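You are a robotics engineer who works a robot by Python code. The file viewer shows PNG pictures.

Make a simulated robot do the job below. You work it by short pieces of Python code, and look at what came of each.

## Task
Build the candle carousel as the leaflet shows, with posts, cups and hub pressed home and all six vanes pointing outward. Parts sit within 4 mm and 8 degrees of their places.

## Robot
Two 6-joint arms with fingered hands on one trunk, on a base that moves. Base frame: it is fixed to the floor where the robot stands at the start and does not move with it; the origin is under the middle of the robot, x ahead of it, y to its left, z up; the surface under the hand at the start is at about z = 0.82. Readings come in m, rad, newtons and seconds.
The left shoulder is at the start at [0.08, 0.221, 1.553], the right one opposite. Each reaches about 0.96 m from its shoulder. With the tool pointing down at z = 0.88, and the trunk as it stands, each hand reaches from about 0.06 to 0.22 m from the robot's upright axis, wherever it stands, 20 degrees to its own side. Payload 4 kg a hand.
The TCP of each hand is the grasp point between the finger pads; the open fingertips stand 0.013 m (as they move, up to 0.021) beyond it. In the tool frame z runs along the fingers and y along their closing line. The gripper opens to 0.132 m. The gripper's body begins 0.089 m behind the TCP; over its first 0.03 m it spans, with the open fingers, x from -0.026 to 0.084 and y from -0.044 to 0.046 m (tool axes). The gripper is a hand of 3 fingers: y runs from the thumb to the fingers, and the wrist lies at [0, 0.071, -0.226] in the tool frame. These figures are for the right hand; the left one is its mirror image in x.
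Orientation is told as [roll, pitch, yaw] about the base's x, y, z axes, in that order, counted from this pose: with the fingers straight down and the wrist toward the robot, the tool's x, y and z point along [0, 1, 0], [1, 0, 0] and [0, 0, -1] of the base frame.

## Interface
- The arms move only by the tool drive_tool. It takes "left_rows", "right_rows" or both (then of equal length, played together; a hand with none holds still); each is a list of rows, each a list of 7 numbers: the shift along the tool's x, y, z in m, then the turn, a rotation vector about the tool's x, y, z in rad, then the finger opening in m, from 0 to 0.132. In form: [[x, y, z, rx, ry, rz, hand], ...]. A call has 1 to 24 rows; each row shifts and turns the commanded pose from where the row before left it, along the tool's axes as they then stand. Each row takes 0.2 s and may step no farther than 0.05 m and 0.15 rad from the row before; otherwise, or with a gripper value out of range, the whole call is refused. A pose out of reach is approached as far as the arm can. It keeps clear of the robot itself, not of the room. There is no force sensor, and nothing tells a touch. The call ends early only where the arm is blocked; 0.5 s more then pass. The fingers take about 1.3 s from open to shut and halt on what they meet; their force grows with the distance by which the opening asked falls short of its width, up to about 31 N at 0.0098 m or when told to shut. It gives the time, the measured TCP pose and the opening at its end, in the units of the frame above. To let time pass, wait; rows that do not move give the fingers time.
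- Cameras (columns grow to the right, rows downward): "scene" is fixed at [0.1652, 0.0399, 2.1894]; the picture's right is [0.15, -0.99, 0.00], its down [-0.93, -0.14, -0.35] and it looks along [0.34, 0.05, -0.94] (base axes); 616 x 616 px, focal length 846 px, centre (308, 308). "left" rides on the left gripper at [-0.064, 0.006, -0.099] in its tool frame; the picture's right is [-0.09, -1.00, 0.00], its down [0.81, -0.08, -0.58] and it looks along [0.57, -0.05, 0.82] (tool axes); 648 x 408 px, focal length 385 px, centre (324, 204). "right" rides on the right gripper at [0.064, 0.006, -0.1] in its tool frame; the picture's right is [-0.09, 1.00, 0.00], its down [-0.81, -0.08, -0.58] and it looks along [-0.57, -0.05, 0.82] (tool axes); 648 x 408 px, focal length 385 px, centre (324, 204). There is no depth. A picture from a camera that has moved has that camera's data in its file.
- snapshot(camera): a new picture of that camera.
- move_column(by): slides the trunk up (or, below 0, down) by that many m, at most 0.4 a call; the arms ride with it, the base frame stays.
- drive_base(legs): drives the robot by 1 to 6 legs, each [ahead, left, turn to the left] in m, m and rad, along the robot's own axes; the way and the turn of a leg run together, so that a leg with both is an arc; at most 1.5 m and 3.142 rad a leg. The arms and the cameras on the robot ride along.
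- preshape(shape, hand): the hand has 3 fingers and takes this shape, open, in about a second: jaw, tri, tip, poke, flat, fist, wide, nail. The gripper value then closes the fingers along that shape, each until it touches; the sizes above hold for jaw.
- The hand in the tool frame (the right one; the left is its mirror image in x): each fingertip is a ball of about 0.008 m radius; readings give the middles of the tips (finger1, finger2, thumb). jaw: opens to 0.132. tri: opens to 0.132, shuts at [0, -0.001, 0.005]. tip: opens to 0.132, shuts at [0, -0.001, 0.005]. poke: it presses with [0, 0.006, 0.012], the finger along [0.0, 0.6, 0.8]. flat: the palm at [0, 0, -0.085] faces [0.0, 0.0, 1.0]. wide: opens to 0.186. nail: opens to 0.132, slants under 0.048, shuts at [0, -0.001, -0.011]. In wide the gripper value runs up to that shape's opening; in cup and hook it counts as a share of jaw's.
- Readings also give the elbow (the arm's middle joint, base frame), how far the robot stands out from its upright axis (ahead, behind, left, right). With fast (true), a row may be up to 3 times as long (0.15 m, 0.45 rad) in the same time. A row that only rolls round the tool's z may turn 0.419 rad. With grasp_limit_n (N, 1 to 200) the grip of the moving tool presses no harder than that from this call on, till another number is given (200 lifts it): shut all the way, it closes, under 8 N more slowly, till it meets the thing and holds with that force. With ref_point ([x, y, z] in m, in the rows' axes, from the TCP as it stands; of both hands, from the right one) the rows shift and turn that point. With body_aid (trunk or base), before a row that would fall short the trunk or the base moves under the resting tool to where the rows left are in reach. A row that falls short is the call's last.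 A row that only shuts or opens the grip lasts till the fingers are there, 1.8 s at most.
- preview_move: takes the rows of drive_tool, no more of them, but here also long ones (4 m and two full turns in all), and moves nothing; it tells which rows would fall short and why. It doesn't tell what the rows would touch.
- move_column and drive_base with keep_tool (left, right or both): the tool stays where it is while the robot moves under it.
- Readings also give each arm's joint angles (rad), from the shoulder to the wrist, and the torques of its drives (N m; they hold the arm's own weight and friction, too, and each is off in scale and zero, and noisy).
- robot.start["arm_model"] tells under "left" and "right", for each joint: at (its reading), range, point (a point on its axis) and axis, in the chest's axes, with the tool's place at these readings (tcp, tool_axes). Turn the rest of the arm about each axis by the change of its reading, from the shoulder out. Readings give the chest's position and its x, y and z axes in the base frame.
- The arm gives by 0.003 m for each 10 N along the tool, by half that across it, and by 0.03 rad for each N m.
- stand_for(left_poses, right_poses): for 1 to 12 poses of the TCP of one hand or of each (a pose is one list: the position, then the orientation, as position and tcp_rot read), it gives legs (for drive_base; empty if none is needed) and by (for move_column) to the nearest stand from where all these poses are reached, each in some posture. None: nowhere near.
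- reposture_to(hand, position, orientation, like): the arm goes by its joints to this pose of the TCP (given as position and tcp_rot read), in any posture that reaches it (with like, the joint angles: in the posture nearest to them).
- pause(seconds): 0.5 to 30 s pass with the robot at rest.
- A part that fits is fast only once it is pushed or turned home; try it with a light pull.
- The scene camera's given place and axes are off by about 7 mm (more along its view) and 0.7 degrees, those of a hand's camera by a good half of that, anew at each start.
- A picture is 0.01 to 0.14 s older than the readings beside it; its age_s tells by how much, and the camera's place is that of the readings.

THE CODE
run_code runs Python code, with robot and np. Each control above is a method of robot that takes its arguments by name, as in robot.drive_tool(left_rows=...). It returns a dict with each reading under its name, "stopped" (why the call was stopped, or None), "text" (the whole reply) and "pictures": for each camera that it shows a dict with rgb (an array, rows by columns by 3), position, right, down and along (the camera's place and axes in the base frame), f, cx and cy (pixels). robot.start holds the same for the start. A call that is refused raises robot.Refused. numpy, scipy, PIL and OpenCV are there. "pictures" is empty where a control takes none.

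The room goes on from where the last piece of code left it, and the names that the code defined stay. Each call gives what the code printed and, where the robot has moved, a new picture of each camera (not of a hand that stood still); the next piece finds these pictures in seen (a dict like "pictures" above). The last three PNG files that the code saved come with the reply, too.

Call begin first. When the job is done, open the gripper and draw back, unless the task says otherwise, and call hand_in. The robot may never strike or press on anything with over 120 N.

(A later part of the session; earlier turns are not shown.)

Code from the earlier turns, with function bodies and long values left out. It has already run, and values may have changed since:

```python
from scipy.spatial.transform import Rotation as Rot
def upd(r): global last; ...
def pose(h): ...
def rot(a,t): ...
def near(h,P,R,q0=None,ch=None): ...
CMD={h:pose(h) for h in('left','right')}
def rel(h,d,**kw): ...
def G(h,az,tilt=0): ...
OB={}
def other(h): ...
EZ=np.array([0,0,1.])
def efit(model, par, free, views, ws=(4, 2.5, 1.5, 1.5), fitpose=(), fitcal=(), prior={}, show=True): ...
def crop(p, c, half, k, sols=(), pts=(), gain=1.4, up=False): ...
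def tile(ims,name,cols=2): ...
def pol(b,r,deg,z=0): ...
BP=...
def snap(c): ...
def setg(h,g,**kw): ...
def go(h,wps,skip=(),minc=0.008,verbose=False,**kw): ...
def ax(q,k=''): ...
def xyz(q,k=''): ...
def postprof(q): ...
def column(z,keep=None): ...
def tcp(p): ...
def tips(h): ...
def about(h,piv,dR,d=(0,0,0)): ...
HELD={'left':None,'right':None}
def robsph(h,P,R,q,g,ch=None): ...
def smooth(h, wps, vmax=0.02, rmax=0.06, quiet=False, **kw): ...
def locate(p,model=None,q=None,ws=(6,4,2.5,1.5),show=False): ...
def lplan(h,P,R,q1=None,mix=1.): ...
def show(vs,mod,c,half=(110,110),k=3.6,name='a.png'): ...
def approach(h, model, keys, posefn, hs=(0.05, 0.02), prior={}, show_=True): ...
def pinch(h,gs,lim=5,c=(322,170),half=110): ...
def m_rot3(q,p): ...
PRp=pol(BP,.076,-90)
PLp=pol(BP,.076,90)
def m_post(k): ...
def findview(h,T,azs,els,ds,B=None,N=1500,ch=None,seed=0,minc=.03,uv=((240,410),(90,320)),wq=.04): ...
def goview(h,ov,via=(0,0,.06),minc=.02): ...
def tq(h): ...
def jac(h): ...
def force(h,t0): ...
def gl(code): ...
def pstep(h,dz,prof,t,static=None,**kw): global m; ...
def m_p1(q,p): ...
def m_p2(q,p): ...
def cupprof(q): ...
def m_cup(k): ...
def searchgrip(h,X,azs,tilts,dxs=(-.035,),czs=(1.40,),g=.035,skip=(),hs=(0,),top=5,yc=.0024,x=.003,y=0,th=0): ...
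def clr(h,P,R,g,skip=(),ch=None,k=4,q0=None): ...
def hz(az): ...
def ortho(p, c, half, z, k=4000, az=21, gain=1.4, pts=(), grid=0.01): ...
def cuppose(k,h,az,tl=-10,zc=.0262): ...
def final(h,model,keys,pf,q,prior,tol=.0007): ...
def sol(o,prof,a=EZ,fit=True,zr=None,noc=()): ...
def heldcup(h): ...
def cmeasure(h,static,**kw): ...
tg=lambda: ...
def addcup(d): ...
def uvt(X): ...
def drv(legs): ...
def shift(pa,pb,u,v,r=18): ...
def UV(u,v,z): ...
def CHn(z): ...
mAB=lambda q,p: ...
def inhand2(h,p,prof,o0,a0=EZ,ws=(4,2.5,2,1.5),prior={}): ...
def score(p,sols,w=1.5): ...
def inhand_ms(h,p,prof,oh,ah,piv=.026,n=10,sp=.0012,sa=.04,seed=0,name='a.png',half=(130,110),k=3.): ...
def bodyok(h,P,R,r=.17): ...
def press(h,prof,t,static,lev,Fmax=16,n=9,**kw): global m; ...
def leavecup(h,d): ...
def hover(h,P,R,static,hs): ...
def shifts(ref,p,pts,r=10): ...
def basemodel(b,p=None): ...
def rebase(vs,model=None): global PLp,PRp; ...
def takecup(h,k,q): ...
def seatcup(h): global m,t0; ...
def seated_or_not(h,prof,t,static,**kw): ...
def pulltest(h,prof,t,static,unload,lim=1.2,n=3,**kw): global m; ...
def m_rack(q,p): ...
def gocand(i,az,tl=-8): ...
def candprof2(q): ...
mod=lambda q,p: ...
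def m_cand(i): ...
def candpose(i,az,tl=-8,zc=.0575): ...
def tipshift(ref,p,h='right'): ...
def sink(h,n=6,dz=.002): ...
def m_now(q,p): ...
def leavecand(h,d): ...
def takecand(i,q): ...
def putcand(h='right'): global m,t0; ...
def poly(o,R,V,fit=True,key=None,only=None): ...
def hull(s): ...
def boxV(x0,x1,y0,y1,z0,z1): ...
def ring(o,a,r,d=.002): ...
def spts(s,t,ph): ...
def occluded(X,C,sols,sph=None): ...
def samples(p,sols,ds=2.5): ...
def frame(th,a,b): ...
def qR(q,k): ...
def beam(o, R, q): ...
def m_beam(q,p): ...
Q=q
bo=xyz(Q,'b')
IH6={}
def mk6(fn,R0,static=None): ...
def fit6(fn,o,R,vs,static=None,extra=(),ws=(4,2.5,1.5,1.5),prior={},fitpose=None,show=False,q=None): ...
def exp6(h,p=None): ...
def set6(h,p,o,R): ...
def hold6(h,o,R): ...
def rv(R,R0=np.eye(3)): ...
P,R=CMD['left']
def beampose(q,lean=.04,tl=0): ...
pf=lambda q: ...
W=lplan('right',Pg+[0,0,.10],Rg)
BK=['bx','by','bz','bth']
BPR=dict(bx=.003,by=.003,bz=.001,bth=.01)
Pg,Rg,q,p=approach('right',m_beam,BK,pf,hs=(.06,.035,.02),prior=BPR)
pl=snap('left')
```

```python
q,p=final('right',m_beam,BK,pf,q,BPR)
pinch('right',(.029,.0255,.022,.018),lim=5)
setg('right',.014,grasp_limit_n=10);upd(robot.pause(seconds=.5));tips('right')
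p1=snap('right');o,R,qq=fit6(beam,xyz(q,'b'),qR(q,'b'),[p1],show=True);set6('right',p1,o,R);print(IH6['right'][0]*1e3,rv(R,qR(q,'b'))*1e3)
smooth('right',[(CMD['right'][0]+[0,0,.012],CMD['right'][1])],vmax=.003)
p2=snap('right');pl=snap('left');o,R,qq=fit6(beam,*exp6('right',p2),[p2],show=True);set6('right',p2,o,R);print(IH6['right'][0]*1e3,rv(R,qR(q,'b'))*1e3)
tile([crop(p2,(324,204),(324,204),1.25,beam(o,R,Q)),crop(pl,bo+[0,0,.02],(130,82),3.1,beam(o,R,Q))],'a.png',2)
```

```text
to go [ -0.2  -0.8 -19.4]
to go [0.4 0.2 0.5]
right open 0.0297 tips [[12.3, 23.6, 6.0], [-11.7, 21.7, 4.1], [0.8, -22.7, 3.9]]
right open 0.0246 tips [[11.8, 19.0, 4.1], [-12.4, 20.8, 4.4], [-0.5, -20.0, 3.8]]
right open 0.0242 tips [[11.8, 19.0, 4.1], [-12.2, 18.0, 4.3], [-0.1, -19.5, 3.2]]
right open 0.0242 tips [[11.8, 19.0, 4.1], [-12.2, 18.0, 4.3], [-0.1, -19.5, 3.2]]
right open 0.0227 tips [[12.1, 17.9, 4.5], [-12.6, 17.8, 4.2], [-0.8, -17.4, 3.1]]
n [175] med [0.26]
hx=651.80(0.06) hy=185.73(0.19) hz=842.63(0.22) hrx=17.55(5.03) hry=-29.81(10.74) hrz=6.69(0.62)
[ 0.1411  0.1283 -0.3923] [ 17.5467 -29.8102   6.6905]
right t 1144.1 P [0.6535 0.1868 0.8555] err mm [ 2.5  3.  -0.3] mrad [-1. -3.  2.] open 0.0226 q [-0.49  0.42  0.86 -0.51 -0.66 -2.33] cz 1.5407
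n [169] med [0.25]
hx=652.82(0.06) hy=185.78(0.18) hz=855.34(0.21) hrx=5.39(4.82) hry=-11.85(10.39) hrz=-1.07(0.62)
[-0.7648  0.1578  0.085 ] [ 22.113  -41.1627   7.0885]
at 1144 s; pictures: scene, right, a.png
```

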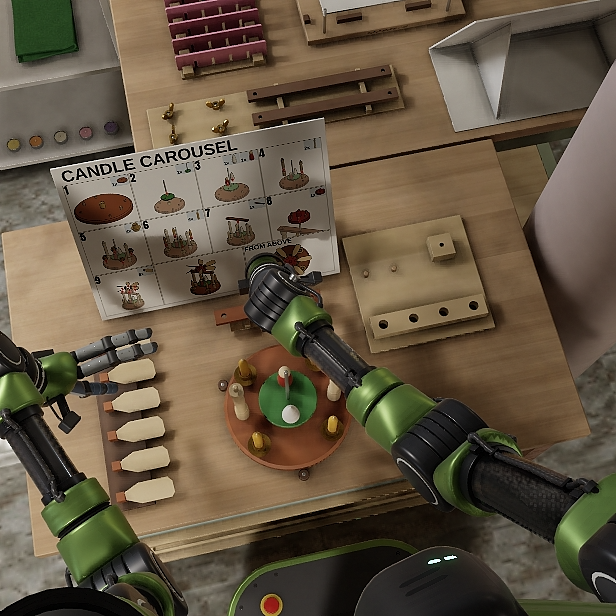

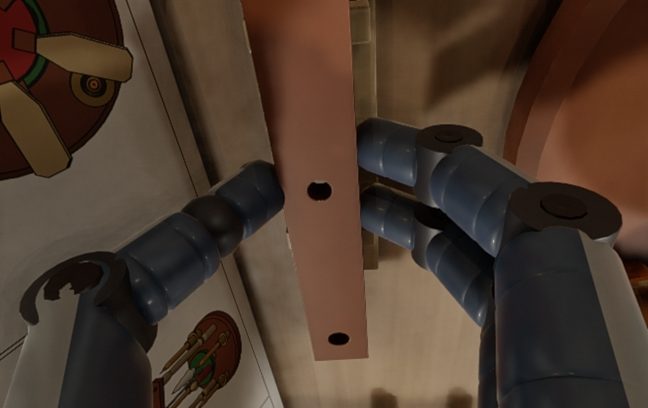

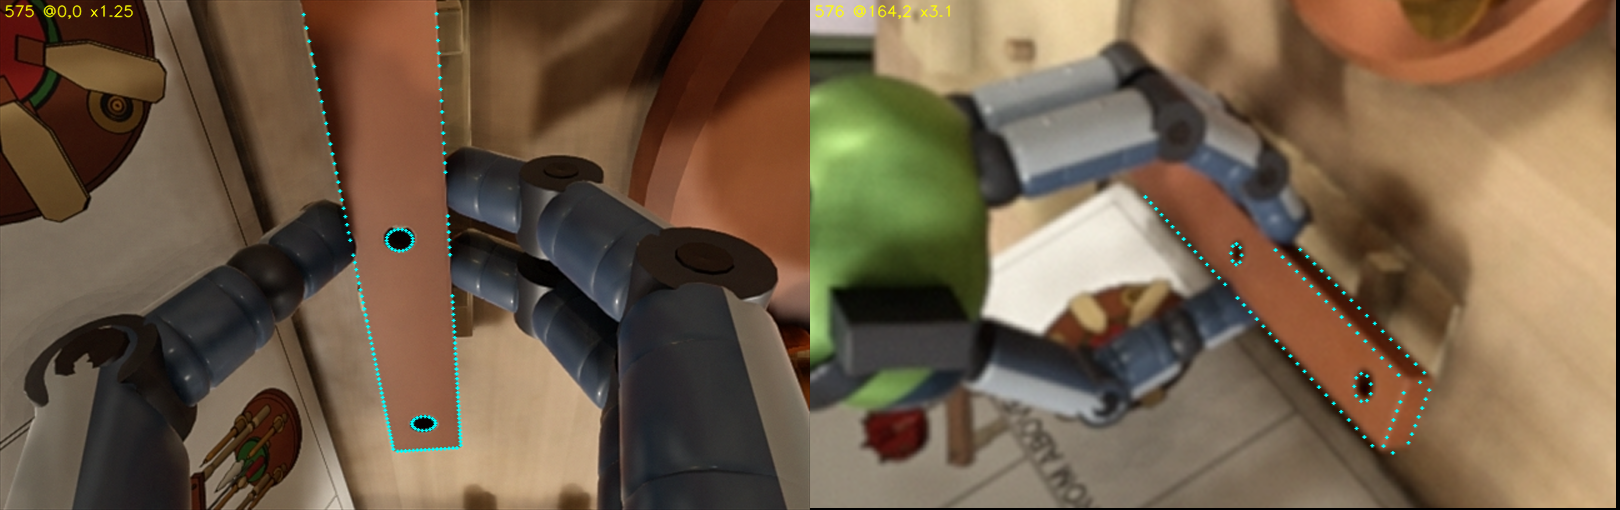

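```python
for k_ in list(OB):
    if k_.startswith('beam'): OB.pop(k_)
OB['stand']=(bo[0],bo[1],.06,.81,.835)
def held6(h,pts):
    o,R=IH6[h];HELD[h]=np.array([[*(o+R@np.array(p[:3])),p[3]] for p in pts])
held6('right',[[s,y,-.0046,.007] for s in np.linspace(-.087,.087,19) for y in(-.006,.006)])
P,R=CMD['right'];smooth('right',[(P+[0,0,.05]-hz(21)*.005,R)],vmax=.01);go('right',[(P+[0,0,.22]-hz(21)*.01,R)],minc=.02,step=.02)
RB=rot([0,0,1],BP['th']+np.pi/2);top=pol(BP,0,0)+[0,0,Q['H']+Q['bH']]
S=[]
for hh in(0,.05):
    P,R=hold6('right',top+[0,0,hh],RB);print(clr('right',P,R,.024,('post','spindle')));S.append(robsph('right',P,R,near('right',P,R)[0],.04))
Bp=np.vstack(S)
ov=findview('left',top+[0,0,.015],(-45,15),(-12,8),(.2,.28),B=Bp,N=5000,minc=.03,uv=((290,360),(100,300)),wq=.02)
ov=[o for o in ov if bodyok('left',o[1],o[2])>0.0]
for o in ov[:8]: print(round(o[0],2),o[1],np.round(o[3],2),o[4],o[5],round(bodyok('left',o[1],o[2]),3))
```

```text
right t 1146.0 P [0.6478 0.1832 0.9056] err mm [ 1.5  1.2 -0.2] mrad [-1. -3.  2.] open 0.0226 q [-0.5   0.34  1.13 -0.42 -0.83 -2.45] cz 1.5407
right t 1148.2 P [0.6416 0.1808 1.0768] err mm [-0.   0.6  1. ] mrad [-0. -5.  3.] open 0.0226 q [-0.51  0.35  1.63 -0.32 -1.3  -2.65] cz 1.5406
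(array([-0.7 , -0.  ,  1.87, -0.42, -1.31, -2.44]), 0.56, [('tree', 45), ('man', 52), ('cand135', 63), ('cand45', 63)])
(array([-0.7 ,  0.03,  1.98, -0.41, -1.45, -2.5 ]), 0.5, [('tree', 95), ('other', 98), ('man', 102), ('cand135', 106)])
0.08 [0.4069 0.1158 1.009 ] [ 0.24 -0.27  1.29  1.4  -1.53 -1.83] (0.032, 'cand135') (-7, -10, 0.2, 298, 246)
0.07 [0.39   0.1144 1.0107] [-0.23 -0.27  0.95  2.32 -1.43 -1.88] (0.05, 'table') (6, -9, 0.22, 332, 209)
0.06 [0.3944 0.2383 1.0289] [ 0.54 -0.22  1.8   0.76 -1.64 -2.13] (0.062, 'postL') (-41, 2, 0.27, 312, 113)
0.08 [0.4069 0.1158 1.009 ] [ 0.24 -0.27  1.29  1.4  -1.53 -1.83] (0.032, 'cand135') (-7, -10, 0.2, 298, 246) 0.09
0.07 [0.39   0.1144 1.0107] [-0.23 -0.27  0.95  2.32 -1.43 -1.88] (0.05, 'table') (6, -9, 0.22, 332, 209) 0.038
0.06 [0.3944 0.2383 1.0289] [ 0.54 -0.22  1.8   0.76 -1.64 -2.13] (0.062, 'postL') (-41, 2, 0.27, 312, 113) 0.196
0.06 [0.3831 0.2253 1.0037] [ 0.63 -0.27  1.62  0.94 -1.58 -2.14] (0.052, 'postL') (-33, -7, 0.27, 320, 103) 0.176
0.06 [0.373  0.1216 1.0201] [ 0.35 -0.27  1.34  1.26 -1.76 -1.78] (0.054, 'vane5') (-11, -5, 0.23, 296, 277) 0.089
0.06 [0.3841 0.2256 1.0213] [ 0.5  -0.26  1.87  0.69 -1.61 -2.23] (0.062, 'postL') (-40, 2, 0.27, 300, 164) 0.172
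0.06 [0.3801 0.1343 1.0308] [-0.12 -0.27  0.96  2.25 -1.63 -1.68] (0.044, 'vane5') (-1, -4, 0.23, 352, 247) 0.049
0.05 [0.3747 0.2079 0.9945] [ 0.45 -0.15  1.62  0.75 -1.7  -2.39] (0.046, 'cand135') (-41, -6, 0.26, 307, 242) 0.16
at 1148 s; pictures: scene, right
```

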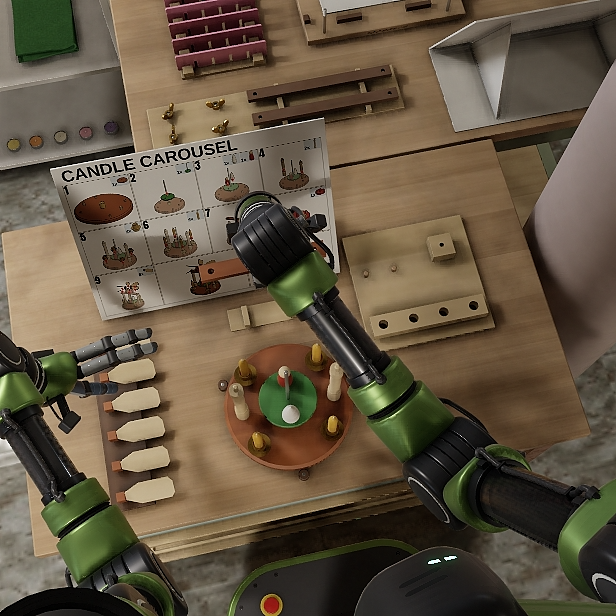

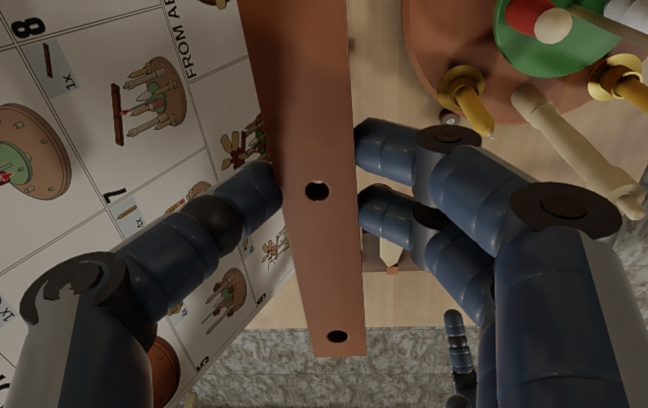

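```python
goview('left',[ov[4],ov[0],ov[3]],minc=.03)
p=locate(snap('left'),m_now,show=True);tile([crop(p,(324,204),(324,204),1.6,m_now(Q,p))],'b.png',1);print(p['dp']*1e3)
```

```text
view (-33, -7, 0.27, 320, 103) (0.21727947245478618, (0.052, 'postL'), np.float64(0.028401376346503415))
left t 1151.8 P [0.3811 0.2234 0.9988] err mm [-2.  -1.9 -4.9] mrad [ 6. -2.  1.] open 0.1315 q [ 0.65 -0.28  1.62  0.94 -1.58 -2.16] cz 1.5397
n [1028] med [0.44]
[-1.1745  1.4738  0.5436 -0.9742  1.9177 -1.8449]
at 1152 s; pictures: scene, left, b.png
```

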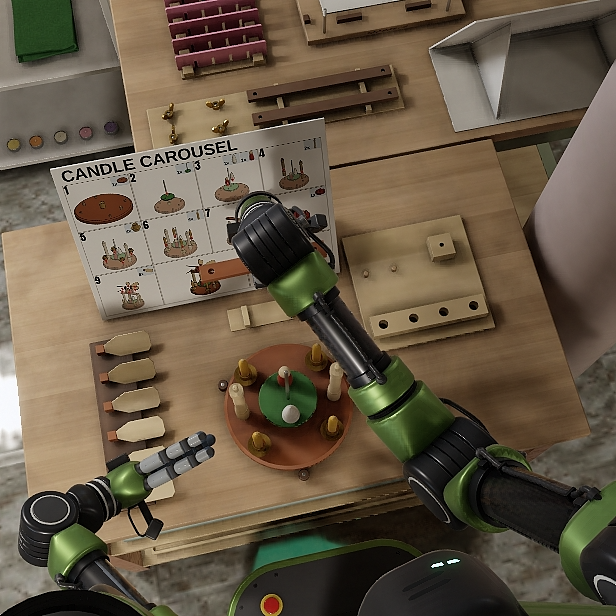

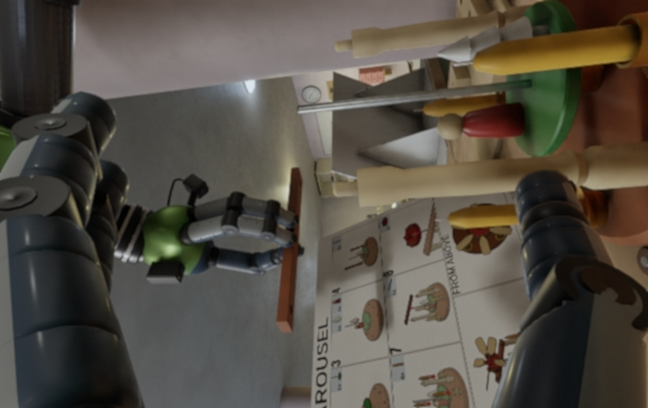

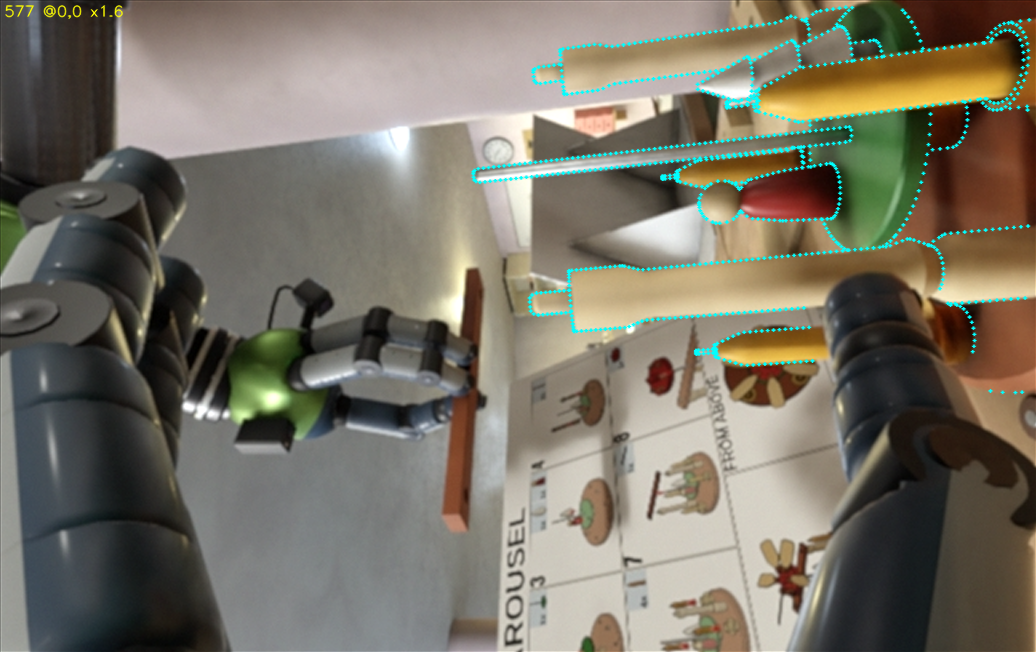

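```python
def beam(o,R,q):
    S=[poly(o,R,boxV(-q['bL'],q['bL'],-q['bW'],q['bW'],-q['bH'],0))]
    for s,r in((-1,q['brp']),(0,q['brc']),(1,q['brp'])):
        S.append(ring(o+R[:,0]*s*q['bP']+R[:,2]*1e-4,R[:,2],r));S.append(ring(o+R[:,0]*s*q['bP']-R[:,2]*(q['bH']+1e-4),-R[:,2],r+q['bch']))
    return S
Q.update(bch=0.,La=0.,Lb=0.,Ra=0.,Rb=0.,brc=.0034,brp=.0043)
def m_p2(q,p): return m_rot3(q,p)+[sol(PRp,postprof(q),ax(q,'R')),sol(PLp,postprof(q),ax(q,'L'))]
def sptip(q): return xyz(q,'r')+ax(q,'r')*q['sh']
def pins(q): return PRp+ax(q,'R')*(q['H']+q['nh']),PLp+ax(q,'L')*(q['H']+q['nh'])
go('right',[hold6('right',np.r_[top[:2],1.075]+hz(21)*.05,RB),hold6('right',np.r_[top[:2],1.062],RB)],minc=.012,step=.015,verbose=True)
def measure6(h,fn,static,extra=(),ws=(4,2.5,1.5,1.5),prior={},show=False,views=None,init=None):
    global Q
    vs=views or[snap(h),snap(other(h))]
    for p in vs: efit(static,Q,[],[p],fitpose=[p],ws=(6,4,2.5),show=False)
    o,R,q=fit6(fn,*(init or exp6(h,vs[0])),vs,static,extra,ws,prior,show=show);Q=q;set6(h,vs[0],o,R)
    return o,R,vs,(lambda q,p:static(q,p)+fn(o,R,q))
EX=['ra','rb','La','Lb','Ra','Rb'];PRI=dict(La=.004,Lb=.004,Ra=.004,Rb=.004,ra=.01,rb=.01)
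m=measure6('right',beam,m_now,EX,ws=(6,4,2.5,1.5,1.5),prior=PRI,show=True)
def brep(m):
    o,R=m[:2];b=o-R[:,2]*Q['bH'];pr,pl=pins(Q);T=np.array([hz(21),hz(111),EZ])
    print('rot mrad (u,v,z)',np.round(T@rv(R,RB)*1e3,1),'| hole-tip mm (u,v,z): spindle',np.round(T@(b-sptip(Q))*1e3,2),'R',np.round(T@(b-R[:,0]*Q['bP']-pr)*1e3,2),'L',np.round(T@(b+R[:,0]*Q['bP']-pl)*1e3,2))
brep(m)
tile([crop(m[2][0],(324,204),(324,204),1.3,m[3](Q,m[2][0])),crop(m[2][1],top+[0,0,.03],(110,120),3.,m[3](Q,m[2][1]))],'a.png',2)
```

```text
wp [0.541  0.1409 1.0751] q [-0.62  0.15  1.9  -0.37 -1.46 -2.58] margin 0.42 min 0.36 jump 0.03 clear (0.038, 'spindle')
wp [0.4943 0.123  1.0621] q [-0.69  0.04  1.99 -0.41 -1.47 -2.52] margin 0.49 min 0.36 jump 0.03 clear (0.015, 'spindle')
right t 1154.7 P [0.4952 0.1249 1.063 ] err mm [0.9 1.9 0.9] mrad [-2. -5.  1.] open 0.0226 q [-0.7   0.04  2.   -0.42 -1.47 -2.51] cz 1.5396
n [492, 1275] med [0.33, 0.4]
hx=494.61(0.17) hy=124.54(0.15) hz=1063.19(0.11) hrx=-20.88(1.58) hry=-1.67(3.56) hrz=1.39(0.85) ra=0.14(1.54) rb=-4.67(1.20) La=3.48(3.04) Lb=-0.47(1.29) Ra=0.11(3.00) Rb=-1.52(2.66)
rot mrad (u,v,z) [-23.8   3.6   6.7] | hole-tip mm (u,v,z): spindle [ 0.48  1.14 19.63] R [ 1.53  0.66 47.11] L [-0.08  0.51 43.49]
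at 1155 s; pictures: scene, right, a.png
```

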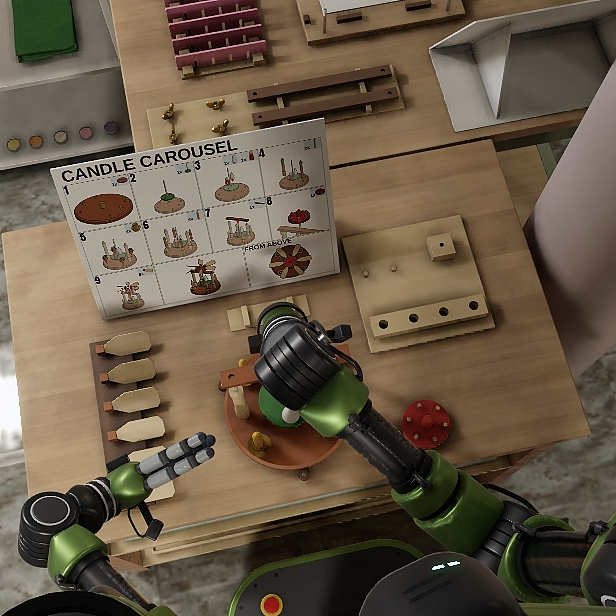

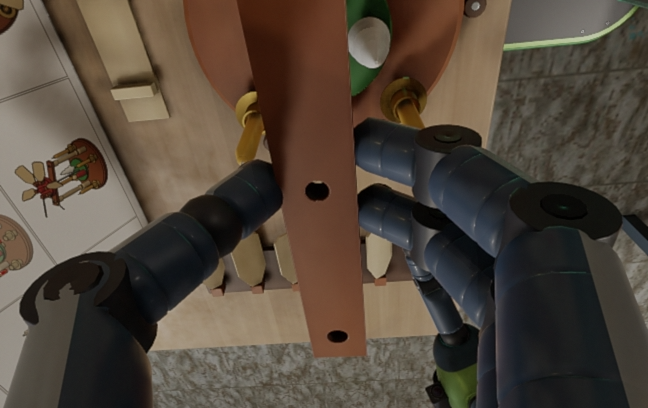

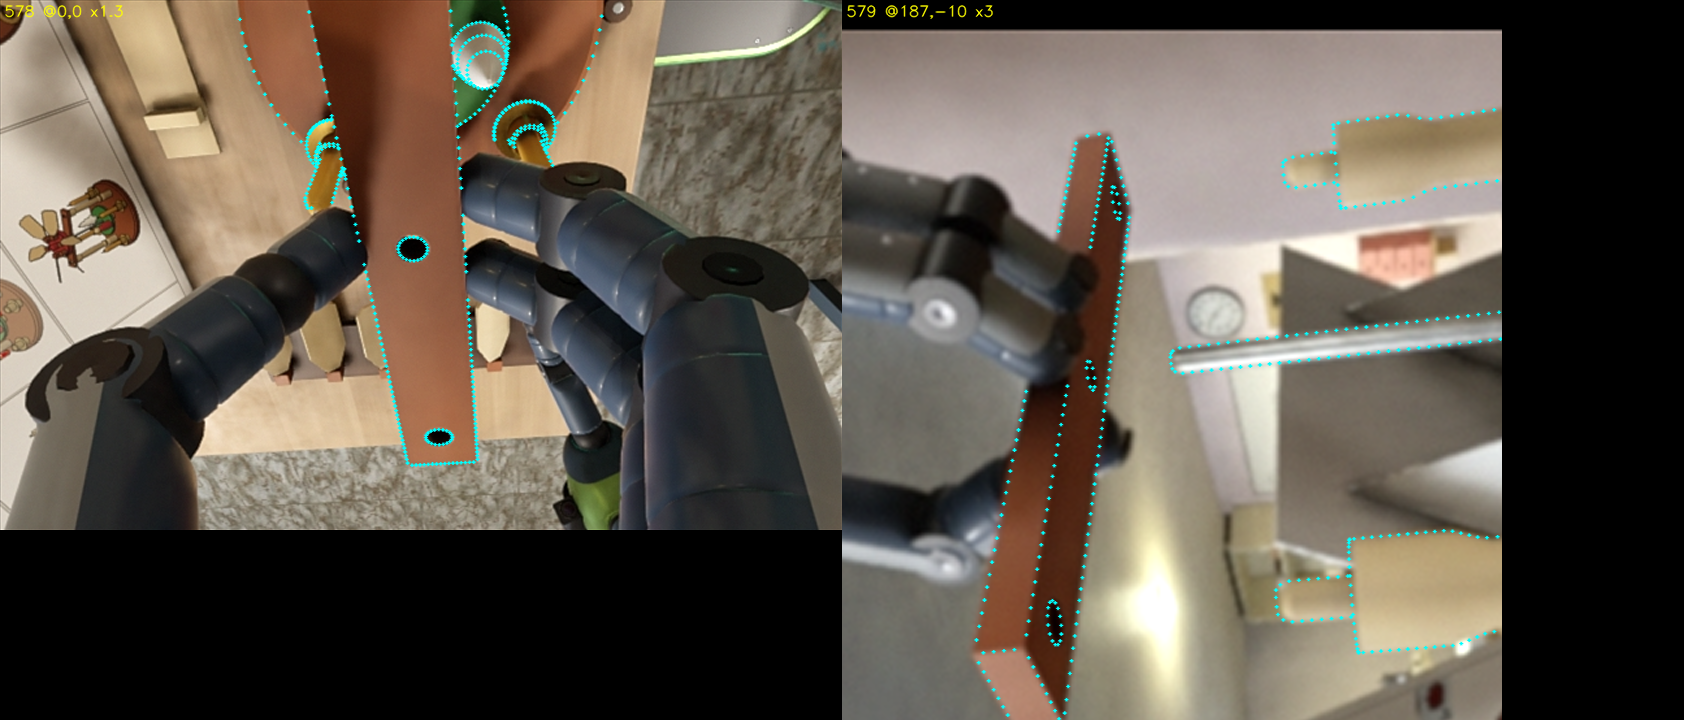

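```python
def move6(h,m,o1,R1,rotgain=1.,vmax=.005):
    o,R=m[:2];dR=Rot.from_rotvec(rv(R1,R)*rotgain).as_matrix();off=CMD[h][0]-tcp(m[2][0])[0]
    smooth(h,[about(h,o+off,dR,np.array(o1)-o)],vmax=vmax,rmax=.03,quiet=True)
def bmeas(**kw):
    global m
    m=measure6('right',beam,m_now,['ra','rb'],prior=dict(ra=.003,rb=.003,hrx=.015,hry=.015,hrz=.015),**kw);brep(m);return m
def bgoal():
    pr,pl=pins(Q);d=pl-pr;return rot([0,0,1],np.arctan2(d[1],d[0])),(pr+pl)/2
Q['La']*=.5
for i,hh in enumerate((.008,.003,.003,.003)):
    RBg,c=bgoal();e=(m[0]-m[1][:,2]*Q['bH']-sptip(Q))
    if i>1 and np.linalg.norm(e[:2])<.0003 and np.abs(rv(m[1],RBg)).max()<.006: break
    move6('right',m,sptip(Q)+[0,0,hh+Q['bH']],RBg,rotgain=1. if np.abs(rv(m[1],RBg)).max()>.003 else 0);bmeas()
print(Q['ra'],Q['rb'])
tile([crop(m[2][0],(324,204),(110,120),3.,m[3](Q,m[2][0])),crop(m[2][1],top+[0,0,.03],(50,55),6.5,m[3](Q,m[2][1]))],'a.png',2)
```

```text
rot mrad (u,v,z) [-0.2  4.7 -5.7] | hole-tip mm (u,v,z): spindle [ 0.31 -0.2   8.35] R [ 0.4  -0.62 34.04] L [ 0.95 -0.84 34.  ]
rot mrad (u,v,z) [-0.4  6.7 -4.8] | hole-tip mm (u,v,z): spindle [0.26 0.05 2.75] R [ 0.43 -0.31 28.45] L [ 0.84 -0.52 28.38]
rot mrad (u,v,z) [-2.4 -0.7  2.4] | hole-tip mm (u,v,z): spindle [0.37 0.25 2.79] R [ 1.08 -0.17 28.65] L [ 0.4  -0.38 28.28]
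rot mrad (u,v,z) [ 3.4 -4.6 -3.1] | hole-tip mm (u,v,z): spindle [ 0.18 -0.5   3.41] R [ 0.49 -0.9  28.82] L [ 0.64 -1.11 29.33]
-7.25805732462758e-05 -0.004060059085681659
at 1158 s; pictures: scene, right, a.png
```

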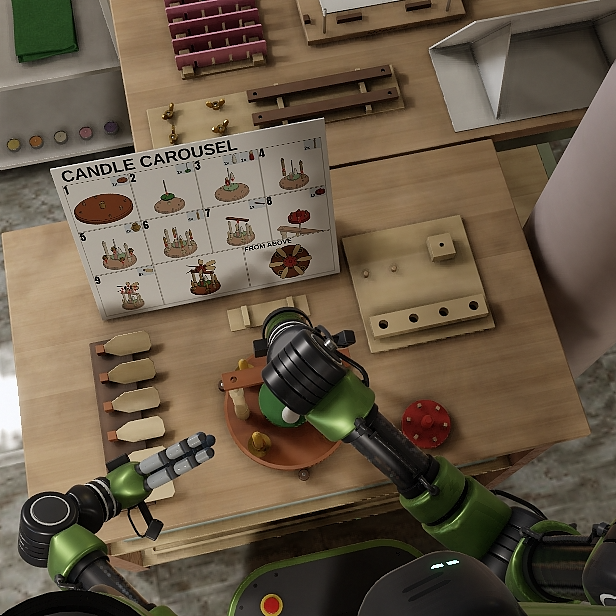

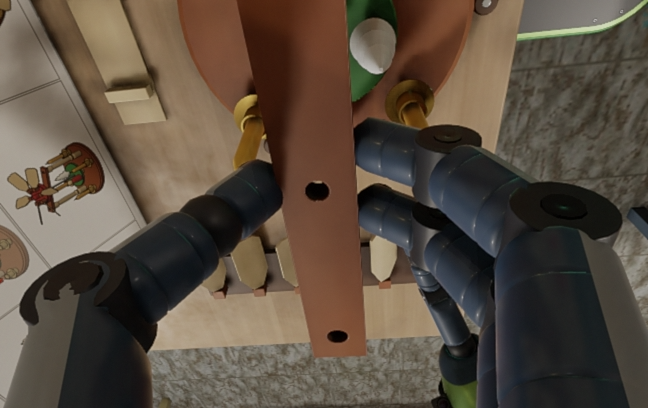

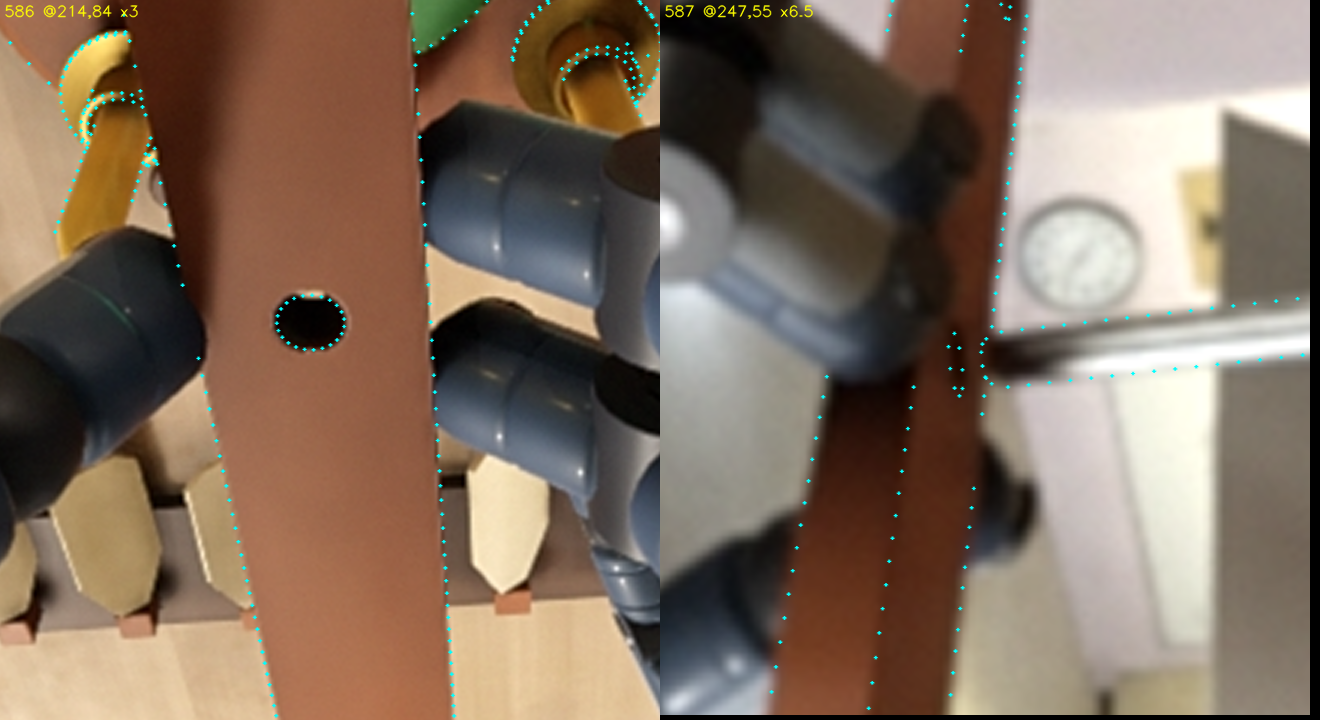

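```python
Q['brc']=.0036;t0=tq('right');ih0=IH6['right']
def bstep(d):
    rel('right',d,step=.002,quiet=True);bmeas();F=force('right',t0)
    print('    in-hand shift',np.round((IH6['right'][0]-ih0[0])*1e3,2),'rot',np.round(rv(IH6['right'][1],ih0[1])*1e3),'F',np.round(F,1),'rotor',np.round([Q['ra']*1e3,Q['rb']*1e3],1));return F
def berr(): return m[0]-m[1][:,2]*Q['bH']-sptip(Q)
e=berr();bstep(np.r_[-e[:2],-(e[2]-.001)])
for i in range(5):
    e=berr();F=bstep(np.r_[-e[:2]*(1 if i==0 and np.linalg.norm(e[:2])>.0004 else 0),-.002])
    if F[2]<-4 or abs((IH6['right'][0]-ih0[0])[2])>.001: print('held');break
tile([crop(m[2][0],(324,204),(110,120),3.,m[3](Q,m[2][0])),crop(m[2][1],top+[0,0,.03],(50,55),6.5,m[3](Q,m[2][1]))],'a.png',2)
```

```text
rot mrad (u,v,z) [ 6.6  2.6 -4.3] | hole-tip mm (u,v,z): spindle [-0.57  0.08  1.81] R [-0.45 -0.24 26.98] L [-0.11 -0.45 27.99]
    in-hand shift [ 0.32 -0.25 -0.38] rot [-8. -1.  1.] F [-0.6  0.6 -2.2] rotor [-0.8 -3.8]
rot mrad (u,v,z) [ 8.7  6.8 -5.1] | hole-tip mm (u,v,z): spindle [-0.07 -0.44 -0.86] R [ 0.07 -1.01 24.15] L [ 0.54 -1.23 25.47]
    in-hand shift [ 0.19 -0.33 -0.21] rot [-12.  -3.   0.] F [ 0.6  1.6 -1.4] rotor [ 0.3 -5.1]
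rot mrad (u,v,z) [ 8.4  7.  -4.9] | hole-tip mm (u,v,z): spindle [ 0.28 -0.01 -2.45] R [ 0.37 -0.31 22.58] L [ 0.8  -0.52 23.86]
    in-hand shift [ 0.19 -0.34 -0.26] rot [-12.  -3.   1.] F [ 1.   2.9 -3.9] rotor [-0.8 -3.6]
rot mrad (u,v,z) [ 8.2 10.6 -5.3] | hole-tip mm (u,v,z): spindle [ 0.19 -0.15 -5.07] R [ 0.13 -0.37 19.97] L [ 0.63 -0.59 21.22]
    in-hand shift [ 0.18 -0.35 -0.24] rot [-16.  -3.   0.] F [ 0.3  1.7 -1.8] rotor [-1.7 -3.4]
rot mrad (u,v,z) [ 8.   9.9 -5.2] | hole-tip mm (u,v,z): spindle [ 0.03 -0.13 -7.68] R [-0.07 -0.56 17.38] L [ 0.42 -0.78 18.59]
    in-hand shift [ 0.28 -0.33 -0.28] rot [-16.  -3.   1.] F [-0.6  1.5 -2.3] rotor [-1.4 -4.8]
rot mrad (u,v,z) [ 7.3 11.3 -4.7] | hole-tip mm (u,v,z): spindle [-0.02 -0.01 -9.4 ] R [ 0.01 -0.72 15.72] L [ 0.42 -0.93 16.82]
    in-hand shift [ 0.28 -0.35 -0.33] rot [-16.  -3.   1.] F [-1.6 -0.5 -0.5] rotor [-0.3 -6.3]
at 1161 s; pictures: scene, right, a.png
```

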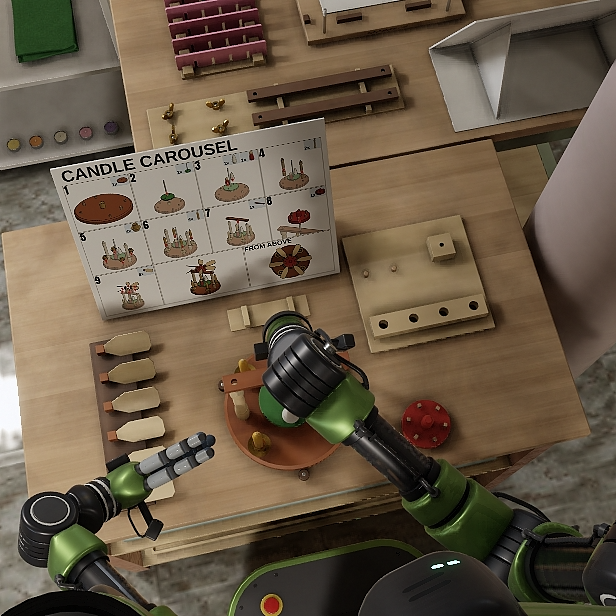

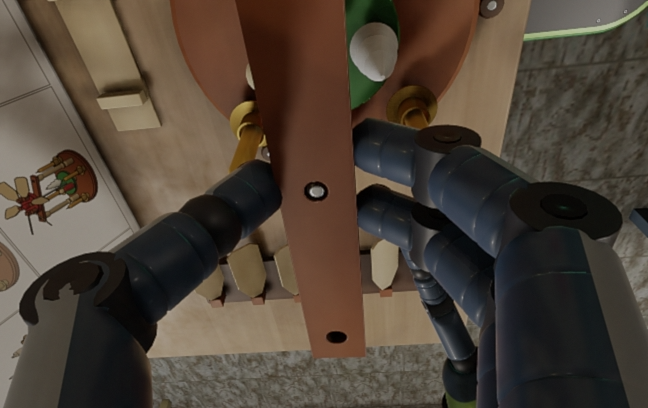

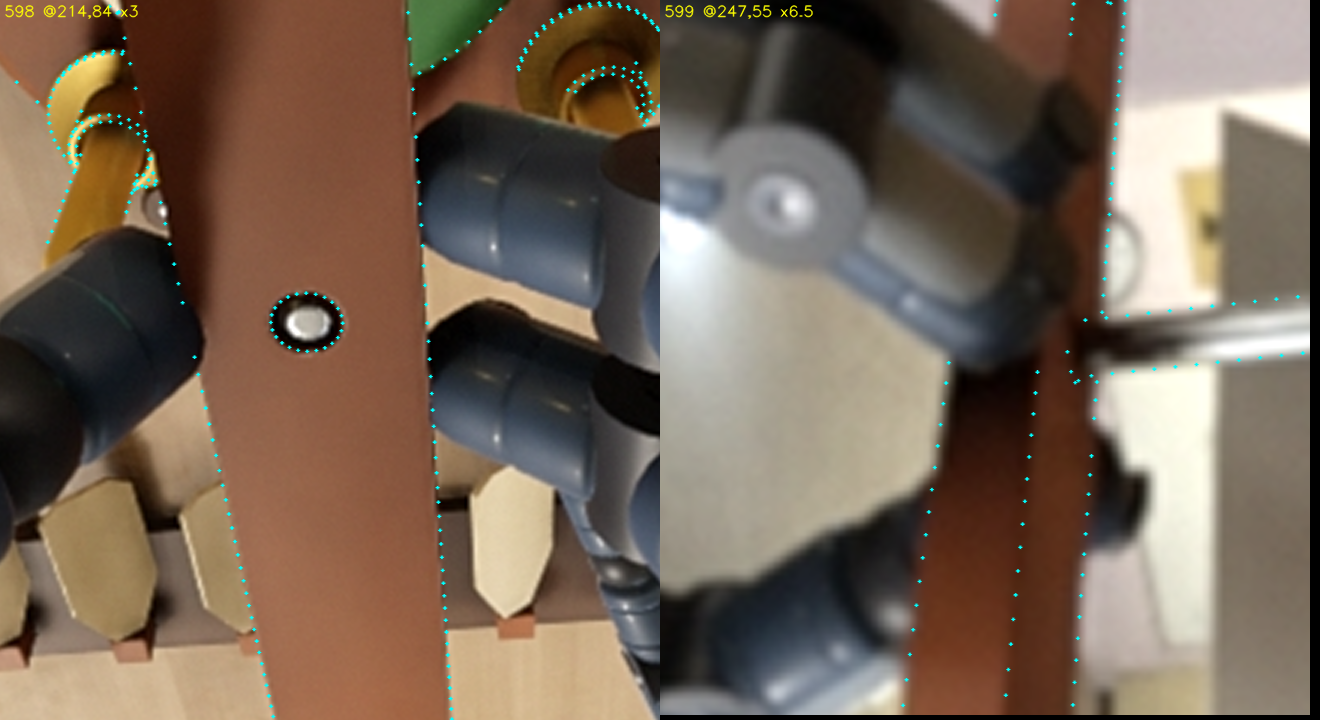

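```python
for i,hh in enumerate((.008,.003,.0025,.0025)):
    RBg,c=bgoal();e=(m[0]-m[1][:,2]*Q['bH']-c)
    if i>1 and np.linalg.norm(e[:2])<.0004 and np.abs(rv(m[1],RBg)[2])<.004: break
    move6('right',m,c+[0,0,hh+Q['bH']],RBg,rotgain=1. if np.abs(rv(m[1],RBg)).max()>.004 else 0,vmax=.003);bmeas()
tile([crop(m[2][0],(324,260),(110,120),3.,m[3](Q,m[2][0])),crop(m[2][1],top+[0,0,.01],(100,110),3.3,m[3](Q,m[2][1]))],'a.png',2)
```

```text
rot mrad (u,v,z) [ 3.9 -0.7 -4.5] | hole-tip mm (u,v,z): spindle [  0.1    0.39 -17.62] R [ 0.19 -0.6   7.75] L [ 0.56 -0.81  8.34]
rot mrad (u,v,z) [ 4.8  3.7 -5.3] | hole-tip mm (u,v,z): spindle [ -0.23   0.22 -22.52] R [-0.1  -0.08  2.79] L [ 0.39 -0.3   3.51]
at 1163 s; pictures: scene, right, a.png
```

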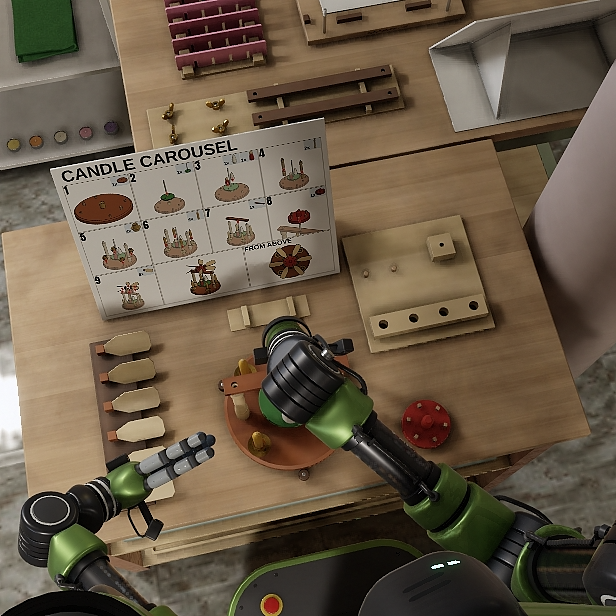

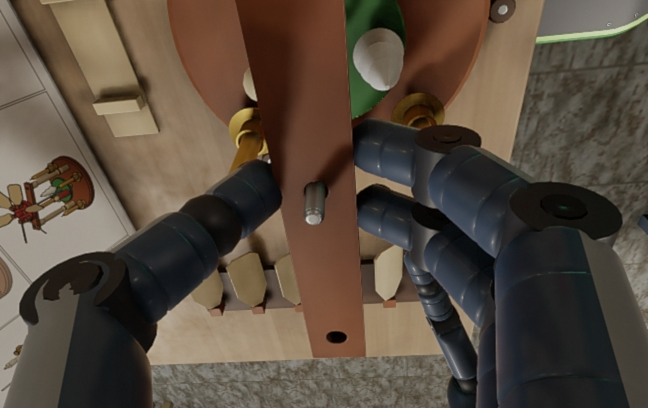

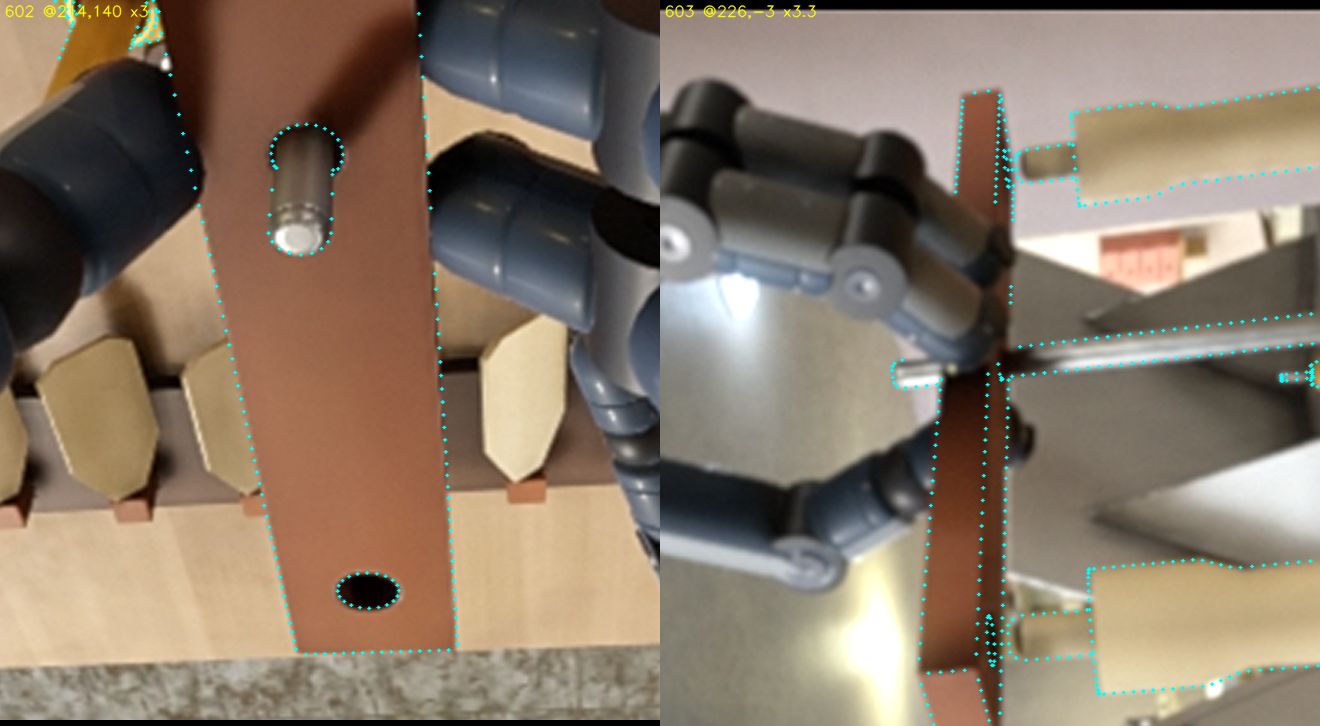

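```python
import inspect
print(pose('right'), CMD)
```

```text
(array([0.4949, 0.1238, 1.0203]), array([[ 0.345 , -0.9386,  0.0051],
       [-0.9375, -0.3443,  0.0498],
       [-0.045 , -0.022 , -0.9987]])) {'left': (array([0.3831, 0.2253, 1.0037]), array([[ 0.7676, -0.2312,  0.5978],
       [ 0.595 , -0.09  , -0.7987],
       [ 0.2384,  0.9687,  0.0684]])), 'right': (array([0.4924, 0.1229, 1.0198]), array([[ 0.3506, -0.9365,  0.0036],
       [-0.9355, -0.3501,  0.0486],
       [-0.0443, -0.0204, -0.9988]]))}
at 1163 s; pictures: none, as the robot has not moved
```

```python
t0=tq('right'); ih0=IH6['right']
bmeas()
for i in range(2):
    F=bstep([0,0,-.002])
```

```text
rot mrad (u,v,z) [ 4.7  4.8 -5.1] | hole-tip mm (u,v,z): spindle [ -0.24   0.18 -22.53] R [-0.1  -0.02  2.78] L [ 0.37 -0.23  3.49]
rot mrad (u,v,z) [ 5.   5.8 -4.7] | hole-tip mm (u,v,z): spindle [ -0.04   0.55 -25.07] R [-0.17 -0.09  0.21] L [ 0.23 -0.31  0.97]
    in-hand shift [-0.02 -0.04  0.11] rot [-4. -1.  0.] F [ 0.4  0.2 -0.1] rotor [-1.4 -6.3]
rot mrad (u,v,z) [ 5.   9.9 -5.3] | hole-tip mm (u,v,z): spindle [  0.23   1.25 -27.05] R [ 0.1   0.49 -1.77] L [ 0.6   0.27 -1.01]
    in-hand shift [-0.   -0.03  0.09] rot [-7. -1.  0.] F [-0.7  0.3  1.2] rotor [-0.8 -6.9]
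at 1165 s; pictures: scene, right
```

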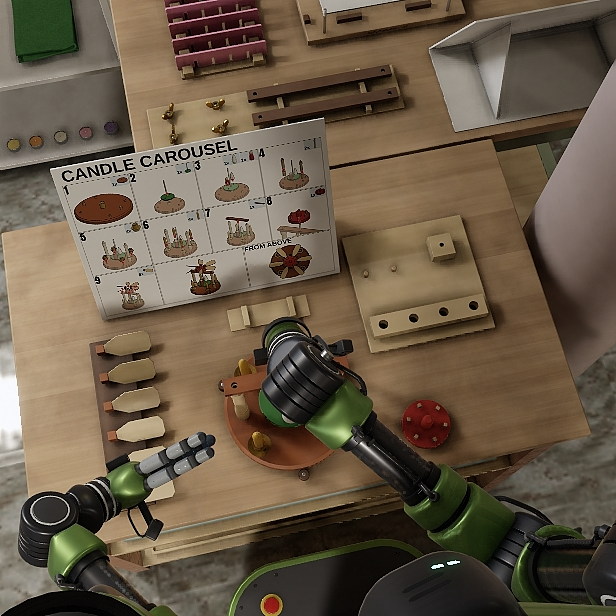

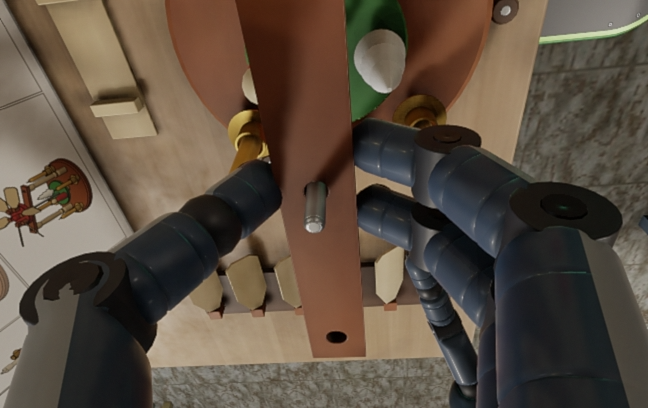

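```python
for i in range(7):
    F=bstep([0,0,-.002])
    o,R=m[:2];b=o-R[:,2]*Q['bH']
    if F[2]<-4 or np.linalg.norm(rv(R,RB))>.025 or b[2]<.9955: break
print(b)
show(m[2][1]) if False else None
from PIL import Image
Image.fromarray(m[2][1]['rgb']).save('l1.png')
```

```text
rot mrad (u,v,z) [15.2  4.6 -5.1] | hole-tip mm (u,v,z): spindle [  0.3    0.95 -28.66] R [ 0.3   0.48 -4.15] L [ 0.77  0.25 -1.83]
    in-hand shift [-0.07 -0.02  0.19] rot [ -2. -11.  -0.] F [-1.8 -0.5  1.1] rotor [-0.8 -4.9]
rot mrad (u,v,z) [34.4  4.6 -3.3] | hole-tip mm (u,v,z): spindle [  0.31   0.81 -30.19] R [ 0.61  0.41 -7.13] L [ 0.81  0.11 -1.91]
    in-hand shift [ 0.02 -0.04  0.09] rot [ -1. -29.  -1.] F [-1.6 -0.6  0.6] rotor [ 0.1 -4.3]
[0.4946 0.124  1.0041]
at 1166 s; pictures: scene, right, l1.png
```

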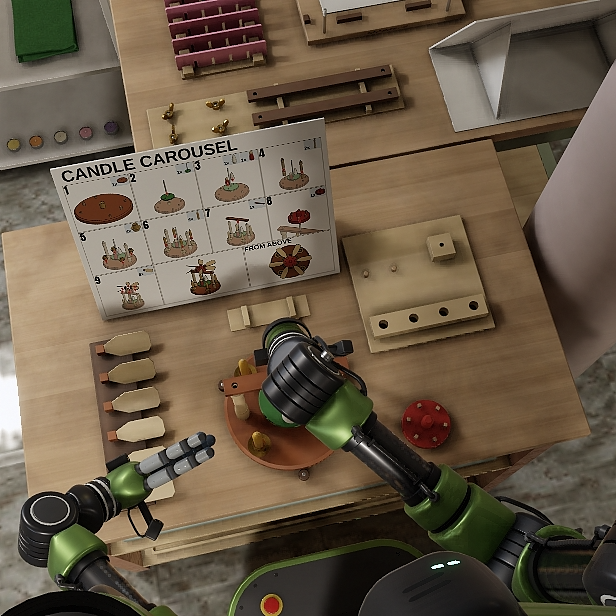

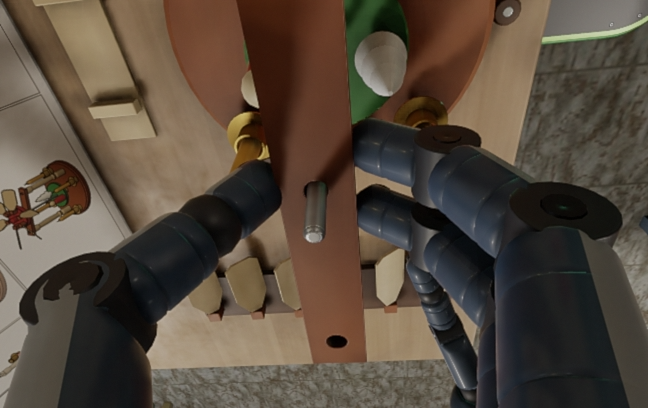

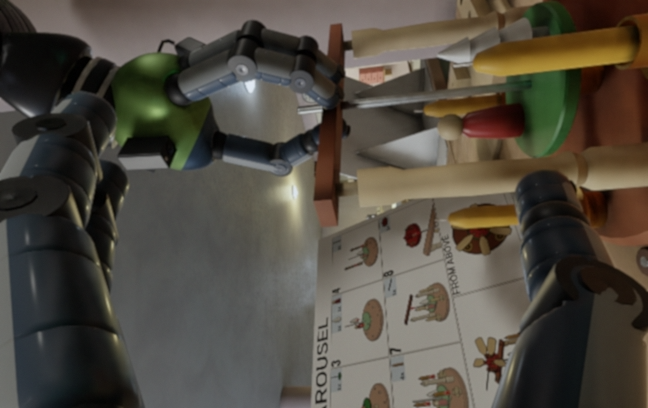

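```python
F=bstep(-.0007*hz(21)-.0003*hz(111)+np.array([0,0,.0005]))
F=bstep(-.0003*hz(21)+np.array([0,0,0]))
Image.fromarray(m[2][1]['rgb']).save('l1.png')
```

```text
rot mrad (u,v,z) [14.2 11.6 -4.7] | hole-tip mm (u,v,z): spindle [ -0.48   0.68 -30.69] R [-0.58  0.2  -6.1 ] L [-0.16 -0.03 -3.95]
    in-hand shift [-0.03 -0.14  0.18] rot [ -9. -10.  -1.] F [-1.7 -1.   2.5] rotor [-1.5 -5.3]
rot mrad (u,v,z) [15.3  6.7 -3. ] | hole-tip mm (u,v,z): spindle [ -0.38   0.69 -30.46] R [-0.56  0.25 -5.95] L [-0.41  0.02 -3.63]
    in-hand shift [-0.05 -0.12  0.14] rot [ -4. -11.  -2.] F [-2.1 -1.6  2.7] rotor [-2.9 -5.5]
at 1167 s; pictures: scene, l1.png
```

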